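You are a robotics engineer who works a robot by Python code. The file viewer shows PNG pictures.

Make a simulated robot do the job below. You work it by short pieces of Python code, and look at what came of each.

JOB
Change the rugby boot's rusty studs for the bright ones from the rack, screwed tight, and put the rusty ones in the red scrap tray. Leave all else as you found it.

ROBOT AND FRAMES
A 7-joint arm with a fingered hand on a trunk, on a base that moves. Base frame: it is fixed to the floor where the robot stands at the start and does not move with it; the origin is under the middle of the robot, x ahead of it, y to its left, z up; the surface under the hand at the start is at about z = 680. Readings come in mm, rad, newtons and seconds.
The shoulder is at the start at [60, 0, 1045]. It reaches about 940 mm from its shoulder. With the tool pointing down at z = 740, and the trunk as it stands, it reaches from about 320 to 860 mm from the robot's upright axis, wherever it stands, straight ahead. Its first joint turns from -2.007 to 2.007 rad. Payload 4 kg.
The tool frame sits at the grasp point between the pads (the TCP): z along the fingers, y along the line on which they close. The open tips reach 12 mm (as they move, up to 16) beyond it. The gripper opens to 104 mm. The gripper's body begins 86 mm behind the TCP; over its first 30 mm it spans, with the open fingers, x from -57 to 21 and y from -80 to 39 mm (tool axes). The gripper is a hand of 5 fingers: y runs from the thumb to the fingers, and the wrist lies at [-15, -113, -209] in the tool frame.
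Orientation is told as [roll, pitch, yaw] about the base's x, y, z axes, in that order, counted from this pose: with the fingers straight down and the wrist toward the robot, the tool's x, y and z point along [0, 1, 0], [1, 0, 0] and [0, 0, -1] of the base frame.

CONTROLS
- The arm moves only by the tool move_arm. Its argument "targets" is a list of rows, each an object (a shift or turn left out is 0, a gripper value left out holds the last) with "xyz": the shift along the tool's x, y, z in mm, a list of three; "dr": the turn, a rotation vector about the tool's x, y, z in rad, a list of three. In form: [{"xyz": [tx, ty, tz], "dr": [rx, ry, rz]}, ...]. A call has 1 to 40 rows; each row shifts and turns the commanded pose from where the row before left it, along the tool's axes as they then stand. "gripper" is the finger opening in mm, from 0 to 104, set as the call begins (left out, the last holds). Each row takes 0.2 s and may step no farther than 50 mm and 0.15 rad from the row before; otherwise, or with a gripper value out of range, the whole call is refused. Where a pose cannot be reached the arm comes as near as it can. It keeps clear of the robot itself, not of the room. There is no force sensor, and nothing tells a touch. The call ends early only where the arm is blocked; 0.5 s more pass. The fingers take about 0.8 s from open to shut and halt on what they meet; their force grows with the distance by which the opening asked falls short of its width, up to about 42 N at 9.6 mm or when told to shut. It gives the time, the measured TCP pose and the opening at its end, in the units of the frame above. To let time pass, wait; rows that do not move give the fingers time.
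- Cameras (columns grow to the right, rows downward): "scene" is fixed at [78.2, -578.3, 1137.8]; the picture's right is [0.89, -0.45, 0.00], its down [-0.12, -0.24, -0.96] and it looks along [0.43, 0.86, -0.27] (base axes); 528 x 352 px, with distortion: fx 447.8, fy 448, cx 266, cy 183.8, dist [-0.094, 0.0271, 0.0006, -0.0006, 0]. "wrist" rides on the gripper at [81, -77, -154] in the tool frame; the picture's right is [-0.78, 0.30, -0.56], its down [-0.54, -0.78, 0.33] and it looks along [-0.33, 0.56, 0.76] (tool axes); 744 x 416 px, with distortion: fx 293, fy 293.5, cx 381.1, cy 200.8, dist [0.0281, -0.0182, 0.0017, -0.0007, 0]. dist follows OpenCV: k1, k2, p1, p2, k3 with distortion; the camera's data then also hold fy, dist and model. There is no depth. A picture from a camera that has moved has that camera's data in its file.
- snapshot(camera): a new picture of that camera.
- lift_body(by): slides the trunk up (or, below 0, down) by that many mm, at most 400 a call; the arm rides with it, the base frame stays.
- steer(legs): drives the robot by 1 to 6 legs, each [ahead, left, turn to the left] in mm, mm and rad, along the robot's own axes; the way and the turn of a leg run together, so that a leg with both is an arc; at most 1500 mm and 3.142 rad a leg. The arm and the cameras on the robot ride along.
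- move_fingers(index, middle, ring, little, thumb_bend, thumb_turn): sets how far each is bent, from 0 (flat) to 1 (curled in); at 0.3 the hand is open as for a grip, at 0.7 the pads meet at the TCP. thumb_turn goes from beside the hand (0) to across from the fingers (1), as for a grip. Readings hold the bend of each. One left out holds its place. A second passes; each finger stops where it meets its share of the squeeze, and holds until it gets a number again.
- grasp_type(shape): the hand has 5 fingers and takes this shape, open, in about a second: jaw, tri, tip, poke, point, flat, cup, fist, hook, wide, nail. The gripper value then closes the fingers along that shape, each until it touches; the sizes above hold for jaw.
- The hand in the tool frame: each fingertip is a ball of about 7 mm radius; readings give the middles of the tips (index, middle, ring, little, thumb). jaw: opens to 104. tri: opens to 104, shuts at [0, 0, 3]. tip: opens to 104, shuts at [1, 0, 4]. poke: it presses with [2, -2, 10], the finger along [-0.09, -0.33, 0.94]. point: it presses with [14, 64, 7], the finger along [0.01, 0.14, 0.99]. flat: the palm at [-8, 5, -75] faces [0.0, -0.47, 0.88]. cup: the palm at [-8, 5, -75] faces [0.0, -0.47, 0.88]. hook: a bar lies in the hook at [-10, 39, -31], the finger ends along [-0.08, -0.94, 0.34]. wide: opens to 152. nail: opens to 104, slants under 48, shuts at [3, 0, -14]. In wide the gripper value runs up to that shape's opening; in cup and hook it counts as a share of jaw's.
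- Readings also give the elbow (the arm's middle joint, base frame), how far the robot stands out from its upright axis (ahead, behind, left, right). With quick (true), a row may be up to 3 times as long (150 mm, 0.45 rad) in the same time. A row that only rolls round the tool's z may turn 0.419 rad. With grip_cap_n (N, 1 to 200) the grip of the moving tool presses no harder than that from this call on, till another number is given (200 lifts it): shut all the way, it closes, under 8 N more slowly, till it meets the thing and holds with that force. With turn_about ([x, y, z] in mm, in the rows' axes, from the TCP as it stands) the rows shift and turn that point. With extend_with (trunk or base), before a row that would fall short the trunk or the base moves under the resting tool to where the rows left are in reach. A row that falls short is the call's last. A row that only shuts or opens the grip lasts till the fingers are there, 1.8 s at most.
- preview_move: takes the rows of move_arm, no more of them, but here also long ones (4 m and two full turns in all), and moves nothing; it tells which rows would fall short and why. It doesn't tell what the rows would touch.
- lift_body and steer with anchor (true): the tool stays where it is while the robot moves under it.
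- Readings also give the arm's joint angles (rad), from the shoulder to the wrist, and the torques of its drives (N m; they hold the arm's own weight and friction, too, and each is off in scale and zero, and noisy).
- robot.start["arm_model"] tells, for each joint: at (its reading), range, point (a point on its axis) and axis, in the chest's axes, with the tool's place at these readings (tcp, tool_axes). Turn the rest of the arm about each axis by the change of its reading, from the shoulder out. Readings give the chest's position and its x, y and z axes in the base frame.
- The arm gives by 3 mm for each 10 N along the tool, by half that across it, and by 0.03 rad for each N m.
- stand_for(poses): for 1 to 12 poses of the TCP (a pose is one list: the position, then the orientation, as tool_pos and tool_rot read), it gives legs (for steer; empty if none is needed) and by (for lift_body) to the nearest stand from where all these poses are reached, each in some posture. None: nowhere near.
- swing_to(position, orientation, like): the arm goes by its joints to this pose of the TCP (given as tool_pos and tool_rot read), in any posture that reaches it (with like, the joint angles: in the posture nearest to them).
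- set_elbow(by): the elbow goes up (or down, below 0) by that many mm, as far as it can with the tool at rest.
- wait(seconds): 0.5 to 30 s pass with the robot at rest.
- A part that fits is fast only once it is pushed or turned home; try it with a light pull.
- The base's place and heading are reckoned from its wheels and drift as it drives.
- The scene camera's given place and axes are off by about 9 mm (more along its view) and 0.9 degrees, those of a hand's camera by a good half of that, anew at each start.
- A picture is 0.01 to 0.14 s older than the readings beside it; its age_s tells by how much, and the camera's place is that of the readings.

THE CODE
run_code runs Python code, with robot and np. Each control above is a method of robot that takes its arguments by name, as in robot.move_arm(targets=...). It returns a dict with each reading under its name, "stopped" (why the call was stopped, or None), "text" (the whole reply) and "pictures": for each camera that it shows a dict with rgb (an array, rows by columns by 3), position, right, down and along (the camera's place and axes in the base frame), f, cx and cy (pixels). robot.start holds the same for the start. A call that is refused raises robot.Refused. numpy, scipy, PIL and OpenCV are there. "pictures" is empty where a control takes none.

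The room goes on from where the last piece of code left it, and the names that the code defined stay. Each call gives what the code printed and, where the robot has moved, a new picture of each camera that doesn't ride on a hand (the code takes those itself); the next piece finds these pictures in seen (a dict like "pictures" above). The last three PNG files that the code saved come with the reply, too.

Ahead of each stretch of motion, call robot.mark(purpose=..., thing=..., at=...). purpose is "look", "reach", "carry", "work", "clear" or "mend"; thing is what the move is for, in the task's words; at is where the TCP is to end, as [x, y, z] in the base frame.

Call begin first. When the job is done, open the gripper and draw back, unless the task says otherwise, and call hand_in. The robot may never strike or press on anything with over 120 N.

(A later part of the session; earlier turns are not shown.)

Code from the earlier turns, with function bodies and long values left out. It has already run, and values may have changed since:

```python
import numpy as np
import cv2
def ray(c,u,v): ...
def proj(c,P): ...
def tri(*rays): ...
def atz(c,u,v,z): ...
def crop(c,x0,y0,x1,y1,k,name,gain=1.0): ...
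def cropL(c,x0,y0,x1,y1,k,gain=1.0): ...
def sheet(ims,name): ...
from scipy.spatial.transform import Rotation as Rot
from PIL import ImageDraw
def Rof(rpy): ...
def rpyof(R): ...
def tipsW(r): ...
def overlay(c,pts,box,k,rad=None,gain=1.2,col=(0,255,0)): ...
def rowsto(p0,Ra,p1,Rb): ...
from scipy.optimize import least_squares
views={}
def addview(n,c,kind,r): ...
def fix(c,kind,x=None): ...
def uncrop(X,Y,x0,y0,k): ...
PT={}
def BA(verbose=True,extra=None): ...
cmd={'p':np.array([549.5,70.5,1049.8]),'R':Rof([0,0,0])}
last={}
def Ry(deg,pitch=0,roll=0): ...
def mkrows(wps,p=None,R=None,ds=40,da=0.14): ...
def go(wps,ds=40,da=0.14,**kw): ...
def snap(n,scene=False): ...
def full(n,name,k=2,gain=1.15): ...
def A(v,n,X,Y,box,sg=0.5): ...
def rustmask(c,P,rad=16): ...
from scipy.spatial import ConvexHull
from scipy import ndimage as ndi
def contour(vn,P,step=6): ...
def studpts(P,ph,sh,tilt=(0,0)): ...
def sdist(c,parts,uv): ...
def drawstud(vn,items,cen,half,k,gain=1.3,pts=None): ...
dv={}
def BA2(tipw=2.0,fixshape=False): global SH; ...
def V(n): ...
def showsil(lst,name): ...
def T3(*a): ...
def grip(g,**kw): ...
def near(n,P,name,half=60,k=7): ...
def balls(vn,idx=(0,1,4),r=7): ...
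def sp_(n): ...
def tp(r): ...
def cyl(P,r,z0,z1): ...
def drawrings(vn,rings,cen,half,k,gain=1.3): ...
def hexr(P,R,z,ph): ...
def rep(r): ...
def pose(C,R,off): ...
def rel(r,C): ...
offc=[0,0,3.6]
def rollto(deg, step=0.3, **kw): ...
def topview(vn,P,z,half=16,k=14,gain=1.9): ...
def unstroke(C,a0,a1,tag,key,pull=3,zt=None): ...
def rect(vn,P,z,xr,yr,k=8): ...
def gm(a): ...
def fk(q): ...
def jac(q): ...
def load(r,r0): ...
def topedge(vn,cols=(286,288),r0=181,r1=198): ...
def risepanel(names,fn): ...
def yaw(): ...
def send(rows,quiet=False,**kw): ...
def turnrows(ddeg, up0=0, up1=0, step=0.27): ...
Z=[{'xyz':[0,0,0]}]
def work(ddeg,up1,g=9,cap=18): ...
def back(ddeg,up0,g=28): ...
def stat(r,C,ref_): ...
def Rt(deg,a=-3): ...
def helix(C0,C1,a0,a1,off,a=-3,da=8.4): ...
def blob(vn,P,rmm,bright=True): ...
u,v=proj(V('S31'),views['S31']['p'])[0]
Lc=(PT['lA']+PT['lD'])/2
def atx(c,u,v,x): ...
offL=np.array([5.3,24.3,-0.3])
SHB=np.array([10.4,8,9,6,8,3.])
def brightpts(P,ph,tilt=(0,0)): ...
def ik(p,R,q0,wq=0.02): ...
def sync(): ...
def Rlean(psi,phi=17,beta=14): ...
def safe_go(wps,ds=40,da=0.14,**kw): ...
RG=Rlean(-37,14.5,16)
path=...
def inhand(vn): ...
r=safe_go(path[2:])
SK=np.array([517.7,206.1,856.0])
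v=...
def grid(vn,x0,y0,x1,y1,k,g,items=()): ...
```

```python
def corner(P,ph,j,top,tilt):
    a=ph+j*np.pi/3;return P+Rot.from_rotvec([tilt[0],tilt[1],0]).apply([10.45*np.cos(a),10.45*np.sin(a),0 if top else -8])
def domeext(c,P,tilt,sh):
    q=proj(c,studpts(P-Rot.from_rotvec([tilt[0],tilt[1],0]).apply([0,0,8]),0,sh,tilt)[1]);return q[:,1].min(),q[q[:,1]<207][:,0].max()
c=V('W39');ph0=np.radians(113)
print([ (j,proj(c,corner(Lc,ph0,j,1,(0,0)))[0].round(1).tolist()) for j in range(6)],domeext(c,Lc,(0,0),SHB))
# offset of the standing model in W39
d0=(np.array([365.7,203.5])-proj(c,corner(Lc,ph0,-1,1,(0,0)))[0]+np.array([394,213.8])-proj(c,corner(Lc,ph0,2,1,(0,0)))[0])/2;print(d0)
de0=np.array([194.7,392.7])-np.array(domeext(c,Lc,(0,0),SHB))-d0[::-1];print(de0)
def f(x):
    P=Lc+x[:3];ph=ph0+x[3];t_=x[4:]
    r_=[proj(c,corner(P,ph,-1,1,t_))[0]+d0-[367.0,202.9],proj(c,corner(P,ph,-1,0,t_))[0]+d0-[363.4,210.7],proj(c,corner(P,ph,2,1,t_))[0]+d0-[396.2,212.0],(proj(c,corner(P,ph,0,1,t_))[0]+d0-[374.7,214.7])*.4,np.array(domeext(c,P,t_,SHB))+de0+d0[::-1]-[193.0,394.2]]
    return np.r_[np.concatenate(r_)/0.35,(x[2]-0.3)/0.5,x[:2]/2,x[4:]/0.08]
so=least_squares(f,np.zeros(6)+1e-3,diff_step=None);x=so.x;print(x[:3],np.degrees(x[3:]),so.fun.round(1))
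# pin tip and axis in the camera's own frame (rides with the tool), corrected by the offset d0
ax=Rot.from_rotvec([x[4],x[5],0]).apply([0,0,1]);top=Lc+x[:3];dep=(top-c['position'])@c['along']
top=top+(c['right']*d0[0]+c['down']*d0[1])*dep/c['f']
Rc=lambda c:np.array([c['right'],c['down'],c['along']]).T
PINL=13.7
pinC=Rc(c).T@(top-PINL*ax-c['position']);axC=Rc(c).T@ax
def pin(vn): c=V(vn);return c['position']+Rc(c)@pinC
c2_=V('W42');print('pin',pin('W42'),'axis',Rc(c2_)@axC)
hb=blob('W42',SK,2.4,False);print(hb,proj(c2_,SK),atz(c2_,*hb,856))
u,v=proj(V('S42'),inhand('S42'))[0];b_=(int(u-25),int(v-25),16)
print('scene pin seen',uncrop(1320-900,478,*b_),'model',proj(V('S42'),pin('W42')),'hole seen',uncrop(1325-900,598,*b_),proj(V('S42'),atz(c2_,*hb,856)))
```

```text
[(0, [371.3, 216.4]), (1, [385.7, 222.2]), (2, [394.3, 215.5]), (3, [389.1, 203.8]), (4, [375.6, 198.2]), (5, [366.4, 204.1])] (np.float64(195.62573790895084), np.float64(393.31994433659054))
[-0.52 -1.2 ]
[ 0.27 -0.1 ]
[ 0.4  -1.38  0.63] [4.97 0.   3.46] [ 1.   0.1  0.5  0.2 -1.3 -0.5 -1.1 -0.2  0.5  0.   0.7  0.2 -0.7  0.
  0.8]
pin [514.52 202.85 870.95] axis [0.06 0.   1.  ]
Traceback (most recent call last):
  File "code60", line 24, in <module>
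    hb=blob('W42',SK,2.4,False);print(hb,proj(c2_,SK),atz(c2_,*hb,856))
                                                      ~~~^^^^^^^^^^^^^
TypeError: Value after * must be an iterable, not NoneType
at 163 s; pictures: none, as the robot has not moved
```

```python
def dark(vn,uv,R_=5):
    a=views[vn]['c']['rgb'].astype(float).mean(2);u,v=uv
    for _ in range(3):
        x0,y0=int(round(u))-R_,int(round(v))-R_;p=a[y0:y0+2*R_+1,x0:x0+2*R_+1];lo=p.min();hi=np.percentile(p,75)
        w_=np.clip(((lo+0.7*(hi-lo))-p)/(0.4*(hi-lo)),0,1);cy,cx=ndi.center_of_mass(w_);u,v=x0+cx,y0+cy
    return u,v
hb=dark('W42',(361.7,230));HS=atz(c2_,*hb,856);print(hb,proj(c2_,SK),HS)
u,v=proj(V('S42'),inhand('S42'))[0];b_=(int(u-25),int(v-25),16)
print('scene pin seen',uncrop(1320-900,478,*b_),'model',proj(V('S42'),pin('W42')),'hole seen',uncrop(1325-900,598,*b_),proj(V('S42'),HS))
print('needed',HS-pin('W42'))
overlay(V('S42'),np.array([pin('W42'),HS,pin('W42')+[0,0,5.7],pin('W42')+[0,0,24]]),(272,172,304,202),26,gain=1.6).save('a.png')
```

```text
(np.float64(361.88597108892844), np.float64(230.03326015822392)) [[361.97 229.53]] [517.29 206.36 856.  ]
scene pin seen (285.78125, 186.40625) model [[285.68 187.48]] hole seen (286.09375, 193.90625) [[285.96 193.86]]
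needed [  2.77   3.51 -14.95]
at 163 s; pictures: a.png
```

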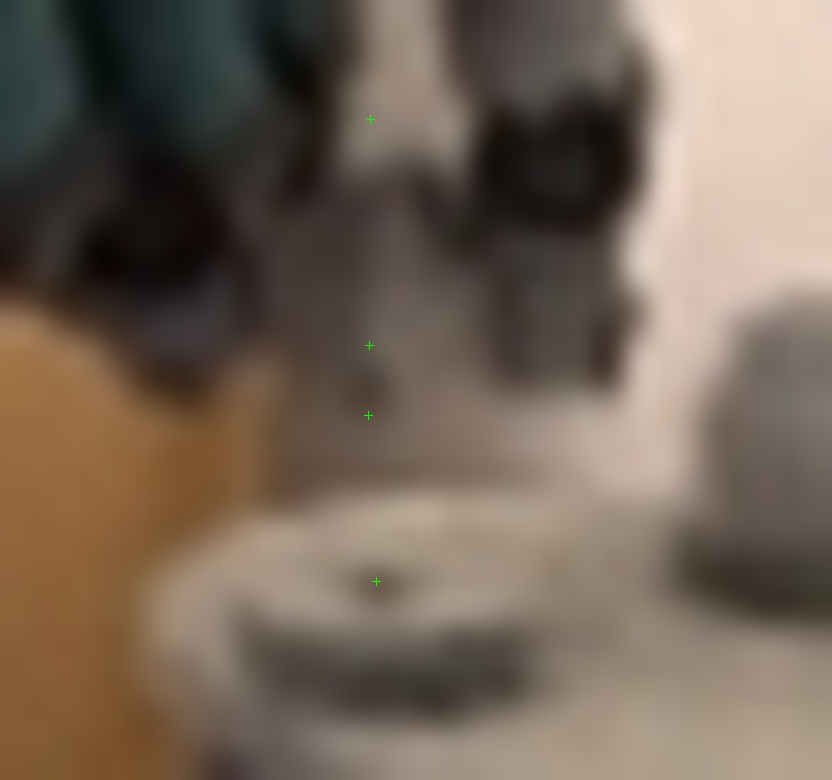

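```python
offP=views['W42']['R'].T@(pin('W42')-views['W42']['p']);print(offP)
robot.mark(purpose='carry',thing='bright stud into the heel socket',at=list(cmd['p']+[2.8,3.5,-18]))
RI=Rot.from_rotvec([0,np.radians(-2),0]).as_matrix()@cmd['R']
Pc=cmd['p']+cmd['R']@offP+(HS-pin('W42'))   # commanded pin place that should be the socket's mouth
print(Pc)
Pc=0.5*(Pc+HS)
r=safe_go([pose(Pc+[0,0,9],RI,offP),pose(Pc+[0,0,2.5],RI,offP)],ds=4);snap('43',True)
def regis(vn,refn,cen,z,xr,yr,k=8,m=4):
    # shift of the boot as seen in vn against refn, in mm on a level plane
    a=gm(rect(refn,cen,z,xr,yr,k));b=gm(rect(vn,cen,z,(xr[0]-m,xr[1]+m),(yr[0]-m,yr[1]+m),k))
    M=cv2.matchTemplate(b,a,cv2.TM_CCOEFF_NORMED);_,mx,_,(px,py)=cv2.minMaxLoc(M);return np.array([px/k-m,-(py/k-m),0]),round(mx,2)
print(pin('W43'),regis('W43','W42',HS,849,(-25,60),(-50,-22)),regis('W43','W42',HS,860,(25,62),(-22,12)))
sheet([overlay(V('W43'),np.array([pin('W43'),HS]),(325,165,415,255),9,gain=1.5),overlay(V('S43'),np.array([pin('W43'),HS]),(272,176,302,206),27,gain=1.6)],'a.png')
```

```text
[ 2.13 22.78  8.06]
[516.83 205.57 856.03]
t 164.8 stop None pos [496.2 218.4 858.3] dpos [-0.02  0.05 -0.92] rot [ 17.82 -15.24 -41.42] drot(mrad) [ 2.  3. -0.] w 13.3
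[516.29 206.17 856.14] (array([-2.75,  0.5 ,  0.  ]), 0.86) (array([-3.25,  0.88,  0.  ]), 0.57)
at 165 s; pictures: scene, a.png
```

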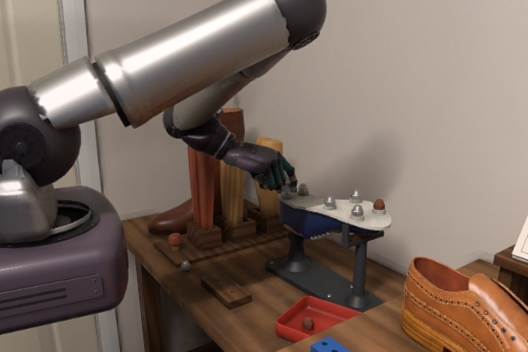

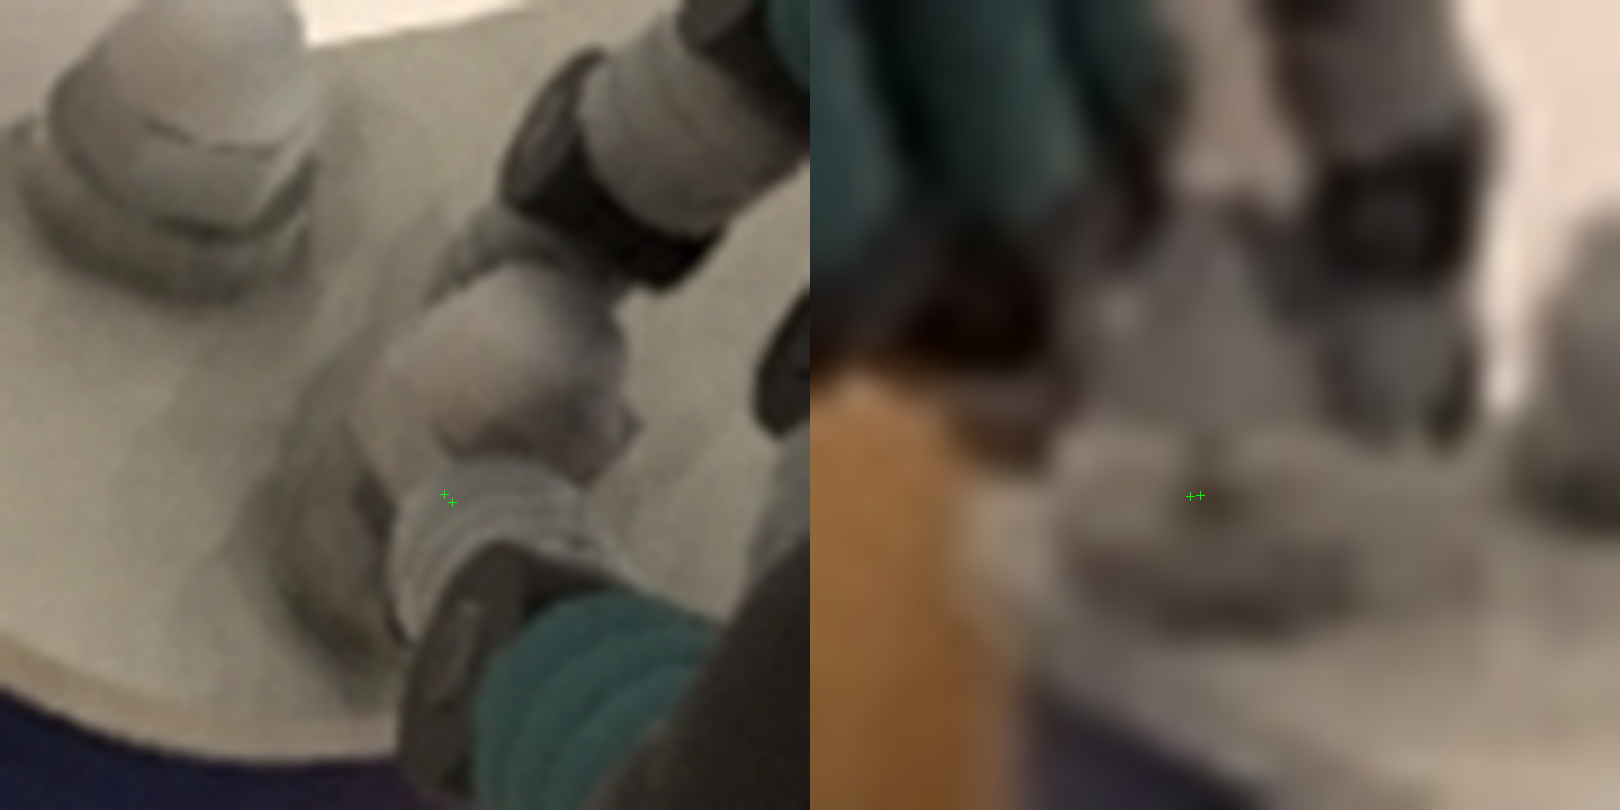

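```python
r0_=last['r']
Pc=Pc+[-0.5,-0.9,0]
r=safe_go([pose(Pc+[0,0,1.5],RI,offP),pose(Pc+[0,0,-4],RI,offP)],ds=2);tp(r);print(load(r,r0_));snap('44',True)
print(pin('W44'),regis('W44','W42',HS,849,(-25,60),(-50,-22)),regis('W44','W42',HS,860,(25,62),(-22,12)))
sheet([overlay(V('W44'),np.array([pin('W44')]),(325,165,415,255),9,gain=1.5),overlay(V('S44'),np.array([HS]),(272,176,302,206),27,gain=1.6)],'a.png')
```

```text
t 166.2 stop None pos [495.5 217.3 853.4] dpos [-0.22 -0.15  0.68] rot [ 17.88 -15.47 -41.37] drot(mrad) [-0. -1.  1.] w 13.9
   tips [5.9, 37.9, 4.1] [-10.0, -11.8, -43.7] [4.5, 11.5, -6.0] tq [0.79, -13.12, 6.34, -1.52, -0.28, 0.12, 0.06] bend [0.46, 0.92, 0.95, 0.96, 0.79, 1.0]
[-0.   -0.25 -5.16  0.21 -0.06  0.21]
[517.03 205.26 852.34] (array([-2.  ,  0.38,  0.  ]), 0.83) (array([-2.  ,  0.25,  0.  ]), 0.61)
at 166 s; pictures: scene, a.png
```

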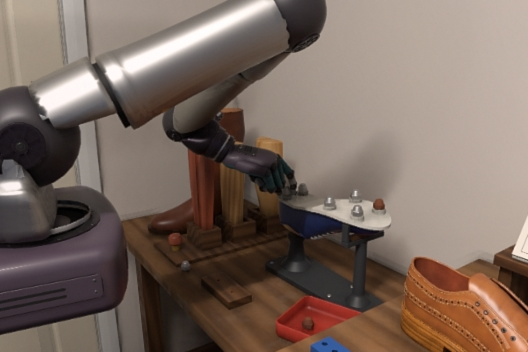

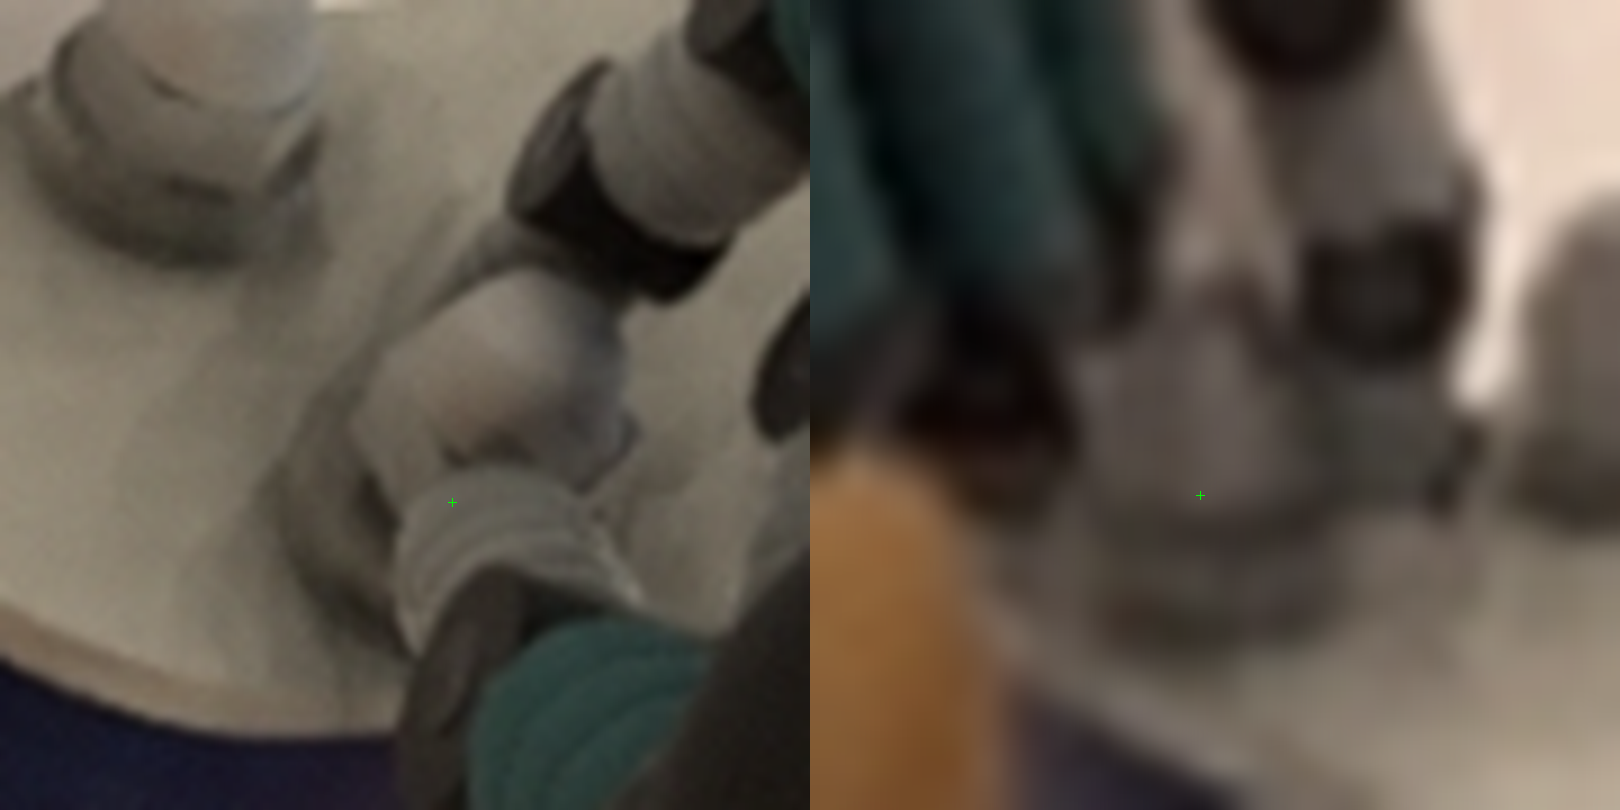

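```python
robot.mark(purpose='work',thing='start the bright stud in the heel thread',at=list(cmd['p']))
Rz=lambda d:Rot.from_rotvec([0,0,np.radians(d)]).as_matrix()
r=safe_go([pose(Pc+[0,0,-4.5],Rz(-d_)@RI,offP) for d_ in(7,14,21,28)]);tp(r);snap('45',True)
r=robot.move_fingers(index=0.40,thumb_bend=0.755);rep(r);tp(r);snap('46',True)
sheet([drawstud('W45',[],HS+[0,0,6],40,6,1.5),drawstud('W46',[],HS+[0,0,6],40,6,1.5),drawstud('S46',[],HS+[0,0,6],15,16,1.6)],'a.png')
```

```text
t 167.9 stop None pos [503.4 227.6 853. ] dpos [-0.58  1.81  0.78] rot [ 17.7  -15.76 -68.81] drot(mrad) [-6.  0. 10.] w 12.5
   tips [4.4, 40.4, 3.1] [-10.0, -11.8, -43.7] [5.3, 13.8, -5.8] tq [2.73, -14.69, 4.11, -2.45, 0.41, 0.96, 0.12] bend [0.45, 0.92, 0.95, 0.96, 0.78, 1.0]
t 169.3 stop None pos [503.7 226.3 851.7] dpos [-0.28  0.51 -0.52] rot [ 17.65 -15.64 -68.98] drot(mrad) [-5.  2.  7.] w 22.4
   tips [3.9, 46.6, 2.4] [-9.7, -13.2, -44.5] [2.7, 8.8, -3.8] tq [1.5, -16.55, 6.51, -2.73, -0.65, 1.12, 0.16] bend [0.41, 0.93, 0.95, 0.96, 0.79, 1.0]
at 169 s; pictures: scene, a.png
```

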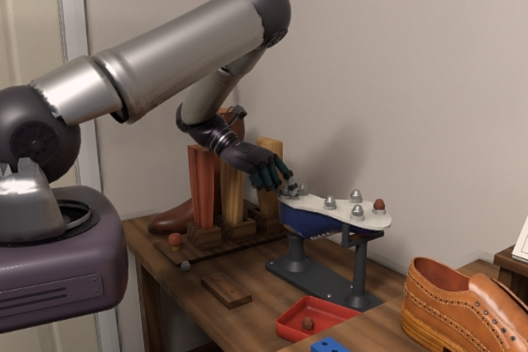

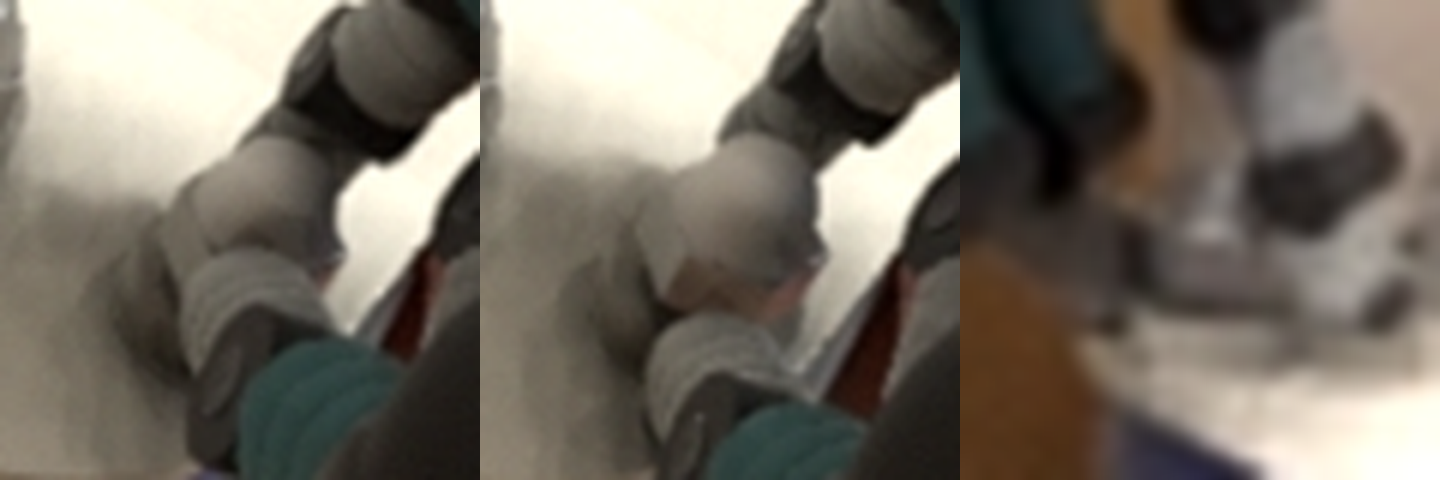

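```python
robot.mark(purpose='reach',thing='bright stud in the heel socket, upright grip',at=[517.4,206,866.6])
C=np.array([517.4,206.1,863.0])
r=safe_go([(cmd['p']+[0,0,32],cmd['R'],16)])
r=safe_go([pose(C+[0,0,34],Rt(-25),offc)],gripper=30,da=0.11);tp(r);print(r['joint angles']);snap('47',True)
sheet([topview('W47',C,866.3,k=14,gain=1.3),drawstud('W47',balls('W47'),C+[0,0,12],50,5,1.3),drawstud('S47',[],C+[0,0,3],20,12,1.4)],'a.png')
```

```text
t 170.4 stop None pos [502.9 226.1 884.8] dpos [-1.08  0.31  0.58] rot [ 17.76 -15.64 -69.04] drot(mrad) [-4.  0.  6.] w 25.9
t 172.6 stop None pos [517.3 205.9 899.6] dpos [ 0.07 -0.28 -1.  ] rot [ -0.06  -2.86 -25.1 ] drot(mrad) [ 0.  3. -2.] w 30.4
   tips [9.2, 22.0, 3.8] [-9.3, 22.2, 4.1] [-0.1, -23.0, 2.6] tq [1.57, -14.51, 7.0, -4.33, -0.87, 0.35, 0.06] bend [0.59, 0.59, 0.95, 0.96, 0.58, 1.0]
[0.188, 0.846, 1.122, 1.854, -1.611, 1.281, 2.04]
at 173 s; pictures: scene, a.png
```

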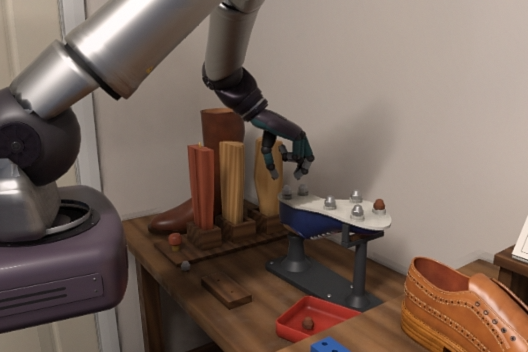

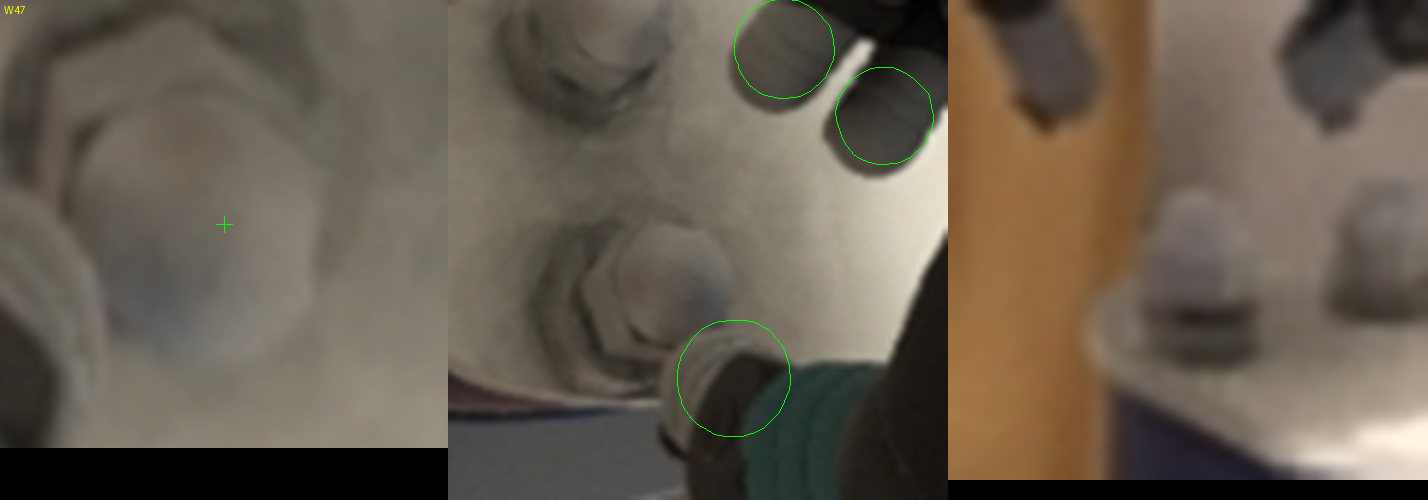

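```python
print(regis('W47','W31',HS,849,(-25,60),(-50,-22)),regis('W47','W31',HS,856,(28,60),(-22,12)))
for vn in('W42','W44','W47'):
    print(vn,[(n_,(atz(V(vn),*b,PT[n_][2])-PT[n_]).round(1).tolist()) for n_ in('sc1','sc2','sc3','sc4') for b in[blob(vn,PT[n_],3.5,1)] if b])
a=views['S0']['c']['rgb'][195:235,320:395].astype(np.float32).mean(2);b=views['S47']['c']['rgb'][195:235,320:395].astype(np.float32).mean(2);print('boot shift px',cv2.phaseCorrelate(a,b))
rows=mkrows([pose(C,Rt(-25),offc)]+helix(C,C,-25,-145,offc))[0];print(robot.preview_move(targets=rows)['text'])
print(last['r']['text'])
```

```text
(array([-2.5 ,  1.12,  0.  ]), 0.65) (array([-2.62,  1.62,  0.  ]), 0.27)
W42 [('sc2', [-0.3, 0.6, 0.0])]
W44 [('sc2', [0.0, -0.1, 0.0])]
W47 [('sc1', [-2.7, 1.2, 0.0]), ('sc2', [-2.3, 0.9, 0.0])]
boot shift px ((0.47125239273939457, 0.012687240517276877), 0.9785630992253621)
every row is in reach
fingertips at the last pose, as now bent (base frame): [[504.0, 186.0, 863.0], [493.0, 201.0, 863.0], [511.0, 232.0, 920.0], [505.0, 242.0, 926.0], [535.0, 219.0, 862.0]]
clock: 172.6
tool_pos: [517.3, 205.9, 899.6]
tool_rot: [-0.001, -0.05, -0.438]
gripper_width: 30.4
shape: tri
bend: [0.59, 0.59, 0.95, 0.96, 0.58, 1.0]
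fingertips: [[9.2, 22.0, 3.8], [-9.3, 22.2, 4.1], [-25.8, -7.0, -55.2], [-36.4, -7.8, -61.2], [-0.1, -23.0, 2.6]]
joint angles: [0.188, 0.846, 1.122, 1.854, -1.611, 1.281, 2.04]
joint torques: [1.57, -14.51, 7.0, -4.33, -0.87, 0.35, 0.06]
elbow: [315.6, -50.4, 1275.9]
joints allow a turn about the tool's z of: [2.618, -4.363]
trunk travel left (down, up): [-625.0, 365.0]
robot x, y, heading: [1.1, 1.6, -0.005]
stands out: [570.0, 276.0, 297.0, 276.0]
chest position: [1.7, 1.4, 1045.1]
chest axes: [[1.0, 0.0, -0.0016], [0.0, 1.0, -0.001], [0.0016, 0.001, 1.0]]
at 173 s; pictures: scene
```

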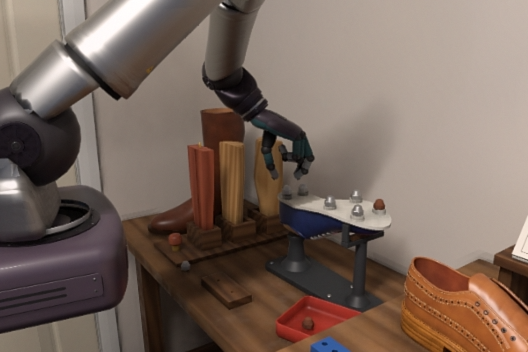

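```python
print(cv2.phaseCorrelate(a,a))
wv=[n_ for n_ in views if n_[0]=='W']
offs=np.array([views[n_]['R'].T@(np.array(views[n_]['c']['position'])-views[n_]['p']) for n_ in wv]);CO=np.median(offs,0);print(CO,offs.std(0))
RC=Rot.from_matrix([views[n_]['R'].T@Rc(fix(views[n_]['c'],'w',np.zeros(6))) for n_ in wv]).mean().as_matrix()
def toolfromcam(vn):
    c=fix(views[vn]['c'],'w',np.zeros(6));R=Rc(c)@RC.T;return c['position']-R@CO,R
for vn in('W42','W43','W44','W47','W27','W13','W3'):print(vn,toolfromcam(vn)[0]-views[vn]['p'])
c=robot.snapshot(camera='wrist')['pictures']['wrist'];print(np.array(c['position'])-views['W47']['c']['position'])
```

```text
((0.5, 0.0), 1.0)
[  81.24  -77.45 -153.87] [1.14 0.79 0.79]
W42 [-0.42  0.51  0.71]
W43 [-1.21  0.64 -0.66]
W44 [0.25 0.87 0.32]
W47 [-1.6   1.43 -0.32]
W27 [-2.14  2.19 -0.39]
W13 [-0.3  -0.84 -0.29]
W3 [ 0.3  -0.09 -0.05]
[0. 0. 0.]
at 173 s; pictures: none, as the robot has not moved
```

```python
def fromtool(vn):
    v=views[vn];d=dict(v['c0'] if 'c0' in v else v['c']);d['position']=v['p']+v['R']@CO;d['right'],d['down'],d['along']=(v['R']@RC).T;return d
e1=[];e2=[]
for vn in wv:
    views[vn].setdefault('c0',views[vn]['c'])
    for n_ in('sc1','sc2','sc3','sc4'):
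        b=blob(vn,PT[n_],3.5,1)
        if b and vn not in dv:
            e1.append(np.array(b)-proj(fix(views[vn]['c0'],'w'),PT[n_])[0]);e2.append(np.array(b)-proj(fix(fromtool(vn),'w'),PT[n_])[0])
print(len(e1),np.mean(e1,0),np.std(e1,0),np.mean(e2,0),np.std(e2,0))
```

```text
91 [-0.07  0.25] [1.02 1.03] [0.16 0.14] [1.18 0.86]
at 173 s; pictures: none, as the robot has not moved
```

```python
_addview=addview
def addview(n,c,kind,r):
    _addview(n,c,kind,r)
    if kind=='w':
        views[n]['c0']=c;a=fix(c,'w',np.zeros(6));b=fromtool(n);d=dict(c);d['position']=(a['position']+b['position'])/2
        d['right'],d['down'],d['along']=Rot.from_matrix([Rc(a),Rc(b)]).mean().as_matrix().T;views[n]['c']=d
C=np.array([517.2,206.1,862.8])
r=safe_go([pose(C+[0,0,12],Ry(-25),offc),pose(C,Ry(-25),offc)+(7,)],ds=20)
REF2=r
robot.mark(purpose='work',thing='screw the bright stud into the heel',at=list(cmd['p']))
def screw(ddeg=-120,down=1.5,g=9,cap=18,step=0.24): return send(Z+turnrows(ddeg,-down,0,step),quiet=True,gripper=g,grip_cap_n=cap)
def st2(r,C):
    T=tipsW(r)[[0,1,4]]-C;e=Rot.from_matrix(Rof(r['tool_rot'])@cmd['R'].T).as_rotvec()
    print('t',r['clock'],'d',np.array(r['tool_pos'])-cmd['p'],'dyaw',round(e[2]*1000),'w',r['gripper_width'],'x',[r['fingertips'][j][0] for j in(0,1,4)],'y',[r['fingertips'][j][1] for j in(0,1,4)],'z',T[:,2].round(1),'j7',r['joint angles'][6])
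r=screw();st2(r,C);snap('48b',True)
r=back(120,1.5);st2(r,C);snap('49a',True)
sheet([topview('W48b',C,866,k=12,gain=1.3),topview('W49a',C,866,k=12,gain=1.3),drawstud('S49a',[],C,12,16,1.5),drawstud('S47',[],C,12,16,1.5)],'a.png')
```

```text
t 173.9 stop None pos [516.8 206.3 865.8] dpos [-0.4  0.2 -0.6] rot [ -0.11  -0.4  -25.1 ] drot(mrad) [-5. -5. -2.] w 30.4
t 177.6 d [ 0.   0.4 -0.6] dyaw 0 w 12.7 x [9.1, -9.1, -0.3] y [12.4, 12.9, -12.3] z [-2.6 -2.5 -0. ] j7 3.018
t 180.4 d [-1.3  0.9  0.9] dyaw 4 w 29.5 x [7.7, -8.2, -1.6] y [20.6, 20.3, -22.1] z [0.6 0.4 1.2] j7 1.859
at 180 s; pictures: scene, a.png
```

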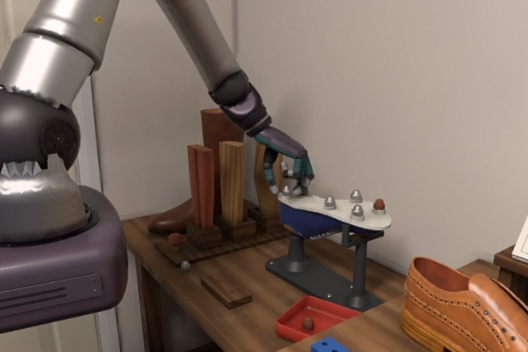

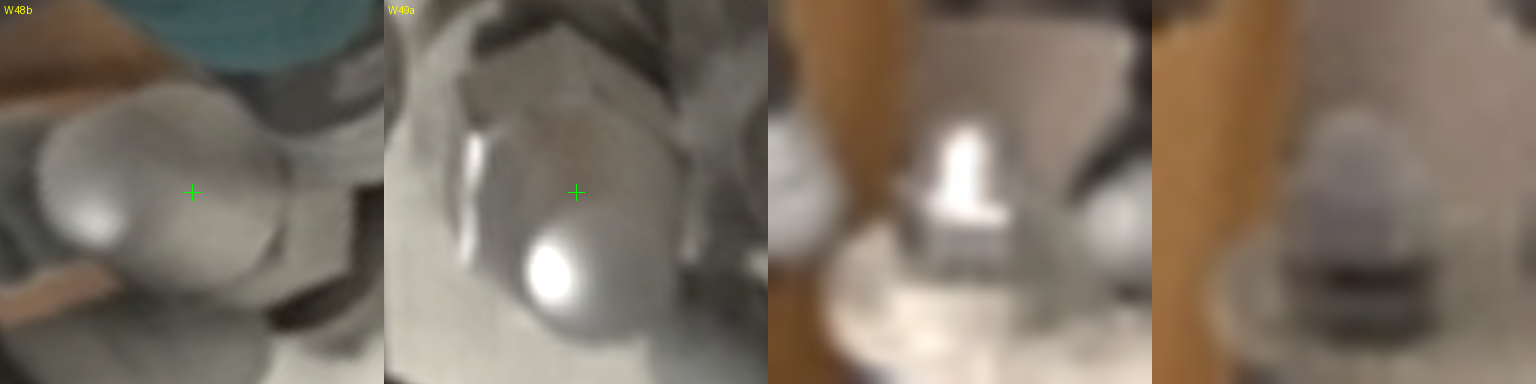

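```python
def stiff(r):
    T=r['fingertips'];return (T[0][0]+T[1][0])/2-T[4][0]
ims=[]
for n in(49,50,51):
    r=screw(-118);st2(r,C);snap('%db'%n);s_=stiff(r);print('  flex',round(s_,1))
    ims.append(topview('W%db'%n,C,865.5,k=9,gain=1.3))
    if abs(s_)>2.5 or r['gripper_width']<8:break
    r=back(118,1.5);snap('%da'%(n+1),True);ims.append(topview('W%da'%(n+1),C,865.5,k=9,gain=1.3))
sheet(ims,'a.png')
sheet([drawstud(v,[],C,12,16,1.3) for v in views if v[0]=='S' and v[1:3] in('49','50','51','52')],'b.png')
```

```text
t 183.7 d [ 0.5 -0.8 -0.3] dyaw 6 w 12.7 x [8.6, -7.6, -0.7] y [12.0, 13.6, -13.6] z [-2.  -2.2  0.3] j7 2.944
  flex 1.2
t 190.1 d [ 0.5 -1.7 -0.1] dyaw -3 w 13.0 x [7.4, -8.9, 1.0] y [10.8, 14.3, -13.1] z [-0.3 -2.2  0. ] j7 2.948
  flex -1.8
t 197.2 d [-1.3 -0.8 -0.3] dyaw -2 w 10.8 x [8.9, -9.3, -0.2] y [10.1, 14.2, -13.5] z [-2.1 -1.9 -0.4] j7 2.941
  flex -0.0
at 200 s; pictures: scene, a.png, b.png
```

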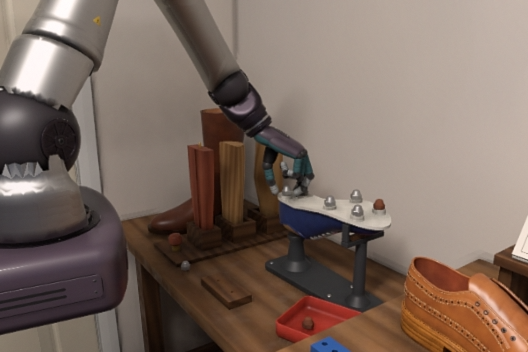

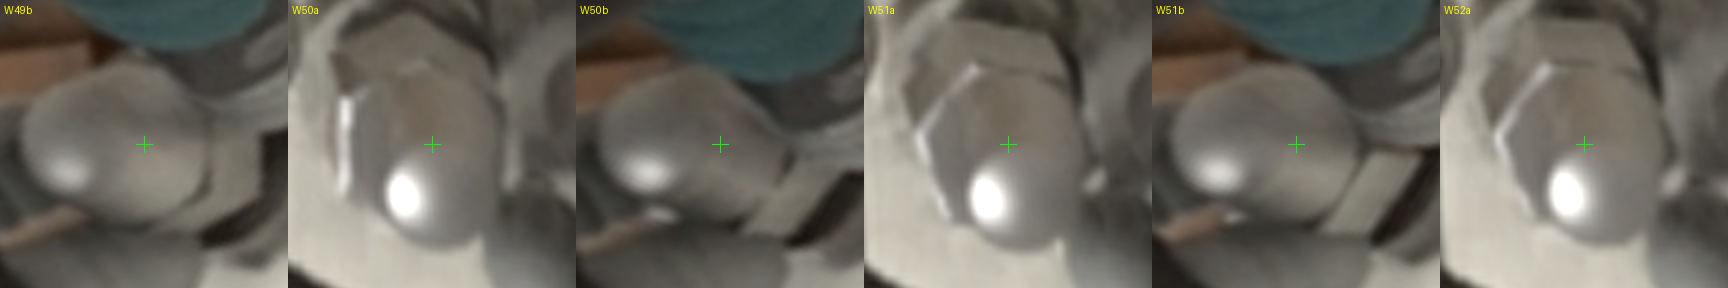

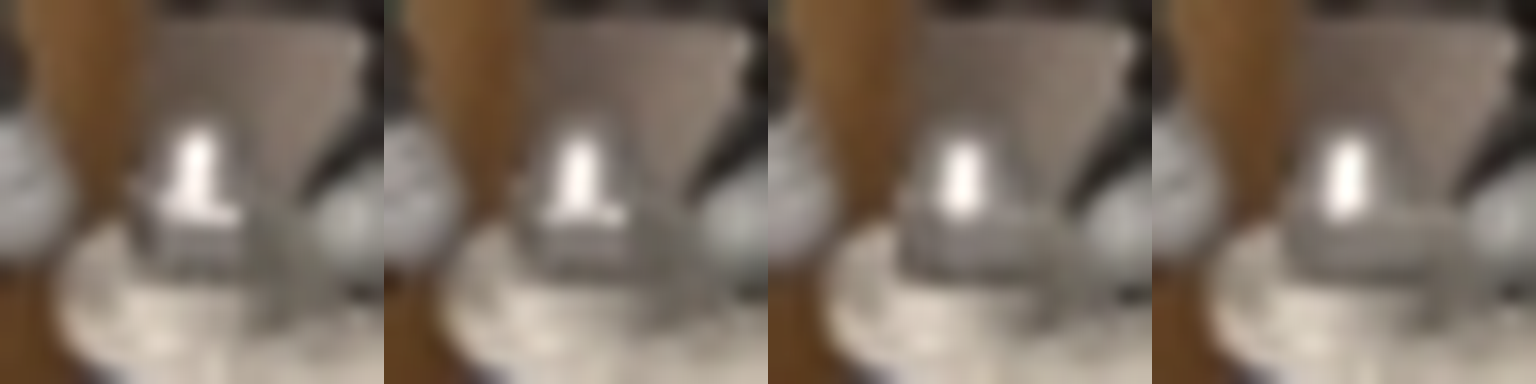

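```python
def hl(vn,u0=283,u1=290,v0=180,v1=194):
    a=views[vn]['c']['rgb'][v0:v1,u0:u1].astype(float).mean(2);col=a[:,np.argmax(a[5:9].sum(0))];lo=col[:3].mean();hi=col.max();t_=(lo+hi)/2
    j=np.argmax(col>t_);return round(v0+j-1+(t_-col[j-1])/(col[j]-col[j-1]),2)
print([(v,hl(v)) for v in('S49a','S50a','S51a','S52a')])
ims=[topview('W52a',C,865,k=10,gain=1.3)]
r=screw(-110);st2(r,C);snap('52b');print('flex',stiff(r));ims.append(topview('W52b',C,865,k=10,gain=1.3))
r=back(110,1.5);snap('53a',True);ims.append(topview('W53a',C,865,k=10,gain=1.3));print(hl('S53a'))
sheet(ims,'a.png')
```

```text
[('S49a', np.float64(185.71)), ('S50a', np.float64(186.22)), ('S51a', np.float64(186.44)), ('S52a', np.float64(186.28))]
t 203.6 d [ 1.9 -1.  -0.2] dyaw -3 w 12.7 x [8.8, -8.4, 0.5] y [10.2, 15.6, -11.8] z [-1.  -2.4 -0.8] j7 2.843
flex -0.2999999999999998
186.44
at 206 s; pictures: scene, a.png
```

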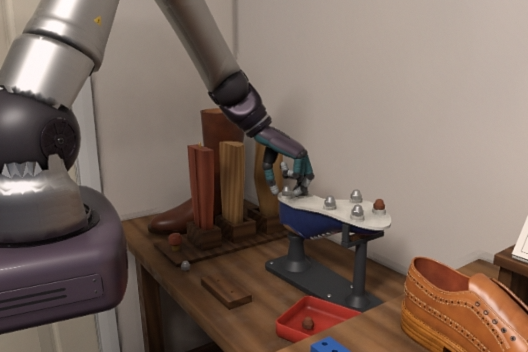

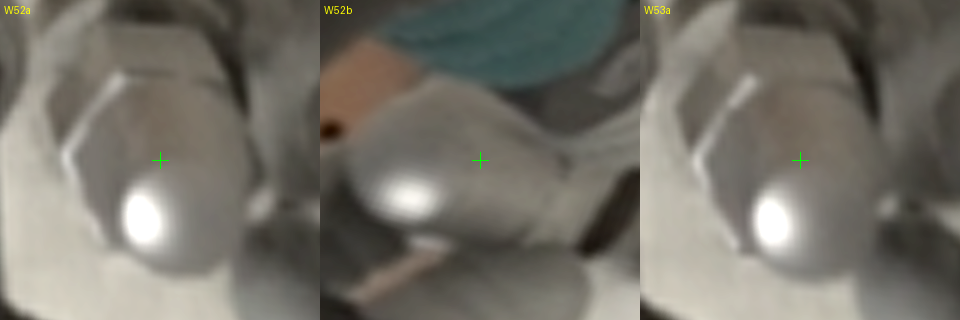

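```python
robot.mark(purpose='work',thing='tighten the bright stud at the heel',at=list(cmd['p']))
C=np.array([517.3,206.1,862.3]);offT=[-5.3,0,3.5]
r=safe_go([pose(C,Rt(-84),offT)],da=0.149,grip_cap_n=200);snap('54o');ims=[topview('W54o',C,864.5,k=9,gain=1.3)]
r=robot.move_fingers(middle=0.8,thumb_bend=0.78);rep(r);tp(r);rel(r,C);snap('54a');ims.append(topview('W54a',C,864.5,k=9,gain=1.3))
for j,a_ in enumerate((-99,-114)):
    r=safe_go([pose(C,Rt(a_),offT)],da=0.135);tp(r);rel(r,C);snap('54_%d'%j);ims.append(topview('W54_%d'%j,C,864.5,k=9,gain=1.3))
sheet(ims,'a.png')
sheet([drawstud(v,[],C,35,6,1.3) for v in('W54o','W54a','W54_0','W54_1')],'b.png')
```

```text
t 208.2 stop None pos [521.8 208.4 865.1] dpos [-0.75  1.56 -0.7 ] rot [  0.    -2.92 -84.  ] drot(mrad) [1. 0. 0.] w 29.6
t 209.6 stop None pos [517.3 210.7 865.1] dpos [-5.25  3.86 -0.7 ] rot [ -0.17  -2.41 -83.65] drot(mrad) [10.  4.  6.] w 8.4
   tips [8.6, 21.1, 3.9] [-9.3, 11.6, 1.1] [12.6, -2.5, 1.1] tq [5.64, -19.25, -5.12, -7.3, -3.41, 0.17, 0.6] bend [0.59, 0.69, 0.95, 0.96, 0.71, 0.96]
   rel r/az/z [(19.0, -55, -0.2), (11.3, -135, 2.2), (14.9, 35, 1.6)]
t 211.0 stop None pos [520.5 211.4 865.1] dpos [-2.06  5.95 -0.7 ] rot [ -0.23  -2.46 -98.61] drot(mrad) [10.  3.  7.] w 10.1
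   tips [8.6, 21.1, 3.9] [-11.7, 13.8, 1.0] [7.8, -4.7, 2.3] tq [6.04, -18.13, -4.68, -4.72, -2.6, 1.88, 0.43] bend [0.59, 0.67, 0.95, 0.96, 0.7, 0.99]
   rel r/az/z [(19.0, -63, -0.2), (12.4, -148, 2.4), (14.5, 37, 0.3)]
t 212.0 stop None pos [521.1 208.8 864.6] dpos [-1.12  4.69 -1.2 ] rot [  -0.17   -2.64 -113.39] drot(mrad) [ 7.  0. 11.] w 9.9
   tips [8.6, 21.1, 3.9] [-10.9, 14.0, 0.7] [7.7, -3.1, 1.9] tq [5.66, -18.61, -4.19, -4.21, -2.36, 2.03, 0.37] bend [0.59, 0.67, 0.95, 0.96, 0.71, 0.99]
   rel r/az/z [(20.5, -81, -0.7), (13.1, -154, 2.3), (12.3, 11, 0.2)]
at 213 s; pictures: scene, a.png, b.png
```

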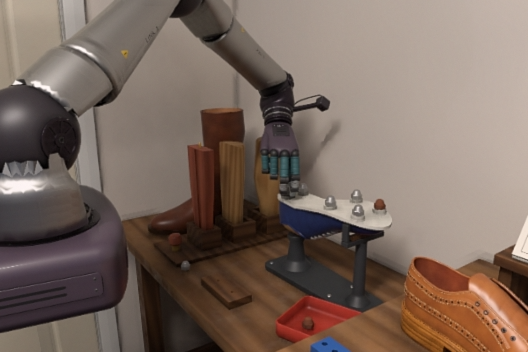

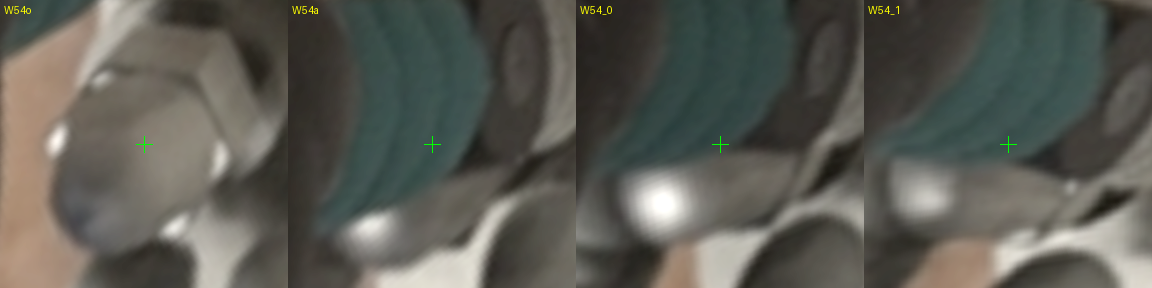

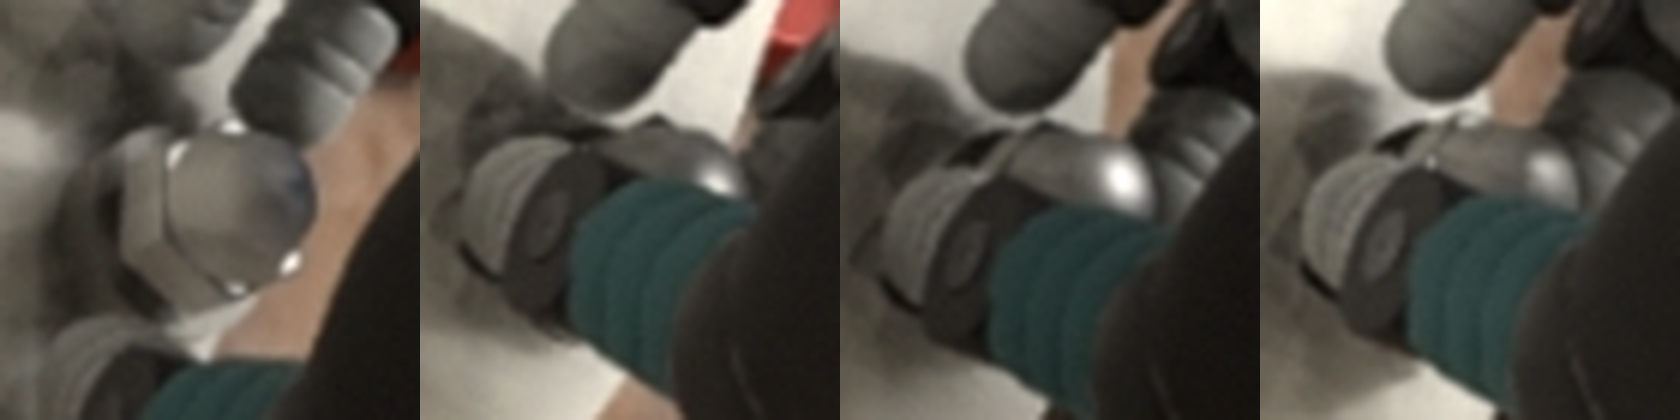

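```python
ims=[]
for j,a_ in enumerate((-128,-142)):
    r=safe_go([pose(C,Rt(a_),offT)],da=0.135);tp(r);rel(r,C);snap('55_%d'%j);ims.append(topview('W55_%d'%j,C,864.5,k=10,gain=1.3))
r=grip(30);snap('55o',True);ims.append(topview('W55o',C,864.5,k=10,gain=1.3));ims.append(topview('W52b',C,864.5,k=10,gain=1.3))
sheet(ims,'a.png')
sheet([drawstud(v,[],C,35,7,1.3) for v in('W55_0','W55_1','W55o')],'b.png')
```

```text
t 215.3 stop None pos [522.3 207.1 864.2] dpos [ 0.71  4.12 -1.6 ] rot [   0.     -2.81 -127.71] drot(mrad) [ 3. -2.  5.] w 10.2
   tips [8.6, 21.1, 3.9] [-11.0, 15.6, 0.8] [8.2, -4.5, 2.4] tq [4.68, -20.14, -3.02, -4.51, -1.89, 2.57, 0.4] bend [0.59, 0.66, 0.95, 0.96, 0.71, 0.99]
   rel r/az/z [(21.1, -93, -1.0), (14.0, -161, 1.9), (14.2, -2, -0.7)]
t 216.3 stop None pos [522.6 205.3 864.1] dpos [ 1.89  3.26 -1.7 ] rot [  -0.06   -2.58 -141.35] drot(mrad) [ 5. -5. 11.] w 10.1
   tips [8.6, 21.1, 3.9] [-10.3, 16.0, 1.1] [7.2, -4.0, 2.2] tq [3.74, -20.34, -1.34, -4.47, -1.38, 2.8, 0.38] bend [0.59, 0.65, 0.95, 0.96, 0.71, 0.99]
   rel r/az/z [(21.6, -106, -1.2), (13.9, -169, 1.4), (13.4, -17, -0.6)]
t 217.7 stop None pos [521.1 203.1 865.3] dpos [ 0.39  1.06 -0.5 ] rot [   0.     -3.21 -141.75] drot(mrad) [-2.  3.  4.] w 33.3
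 tips [8.7, 21.8, 4.4] [-9.0, 22.3, 3.9] [1.7, -24.1, 2.4] tq [1.32, -20.15, 0.54, -6.12, -0.27, 0.9, 0.11]
at 218 s; pictures: scene, a.png, b.png
```

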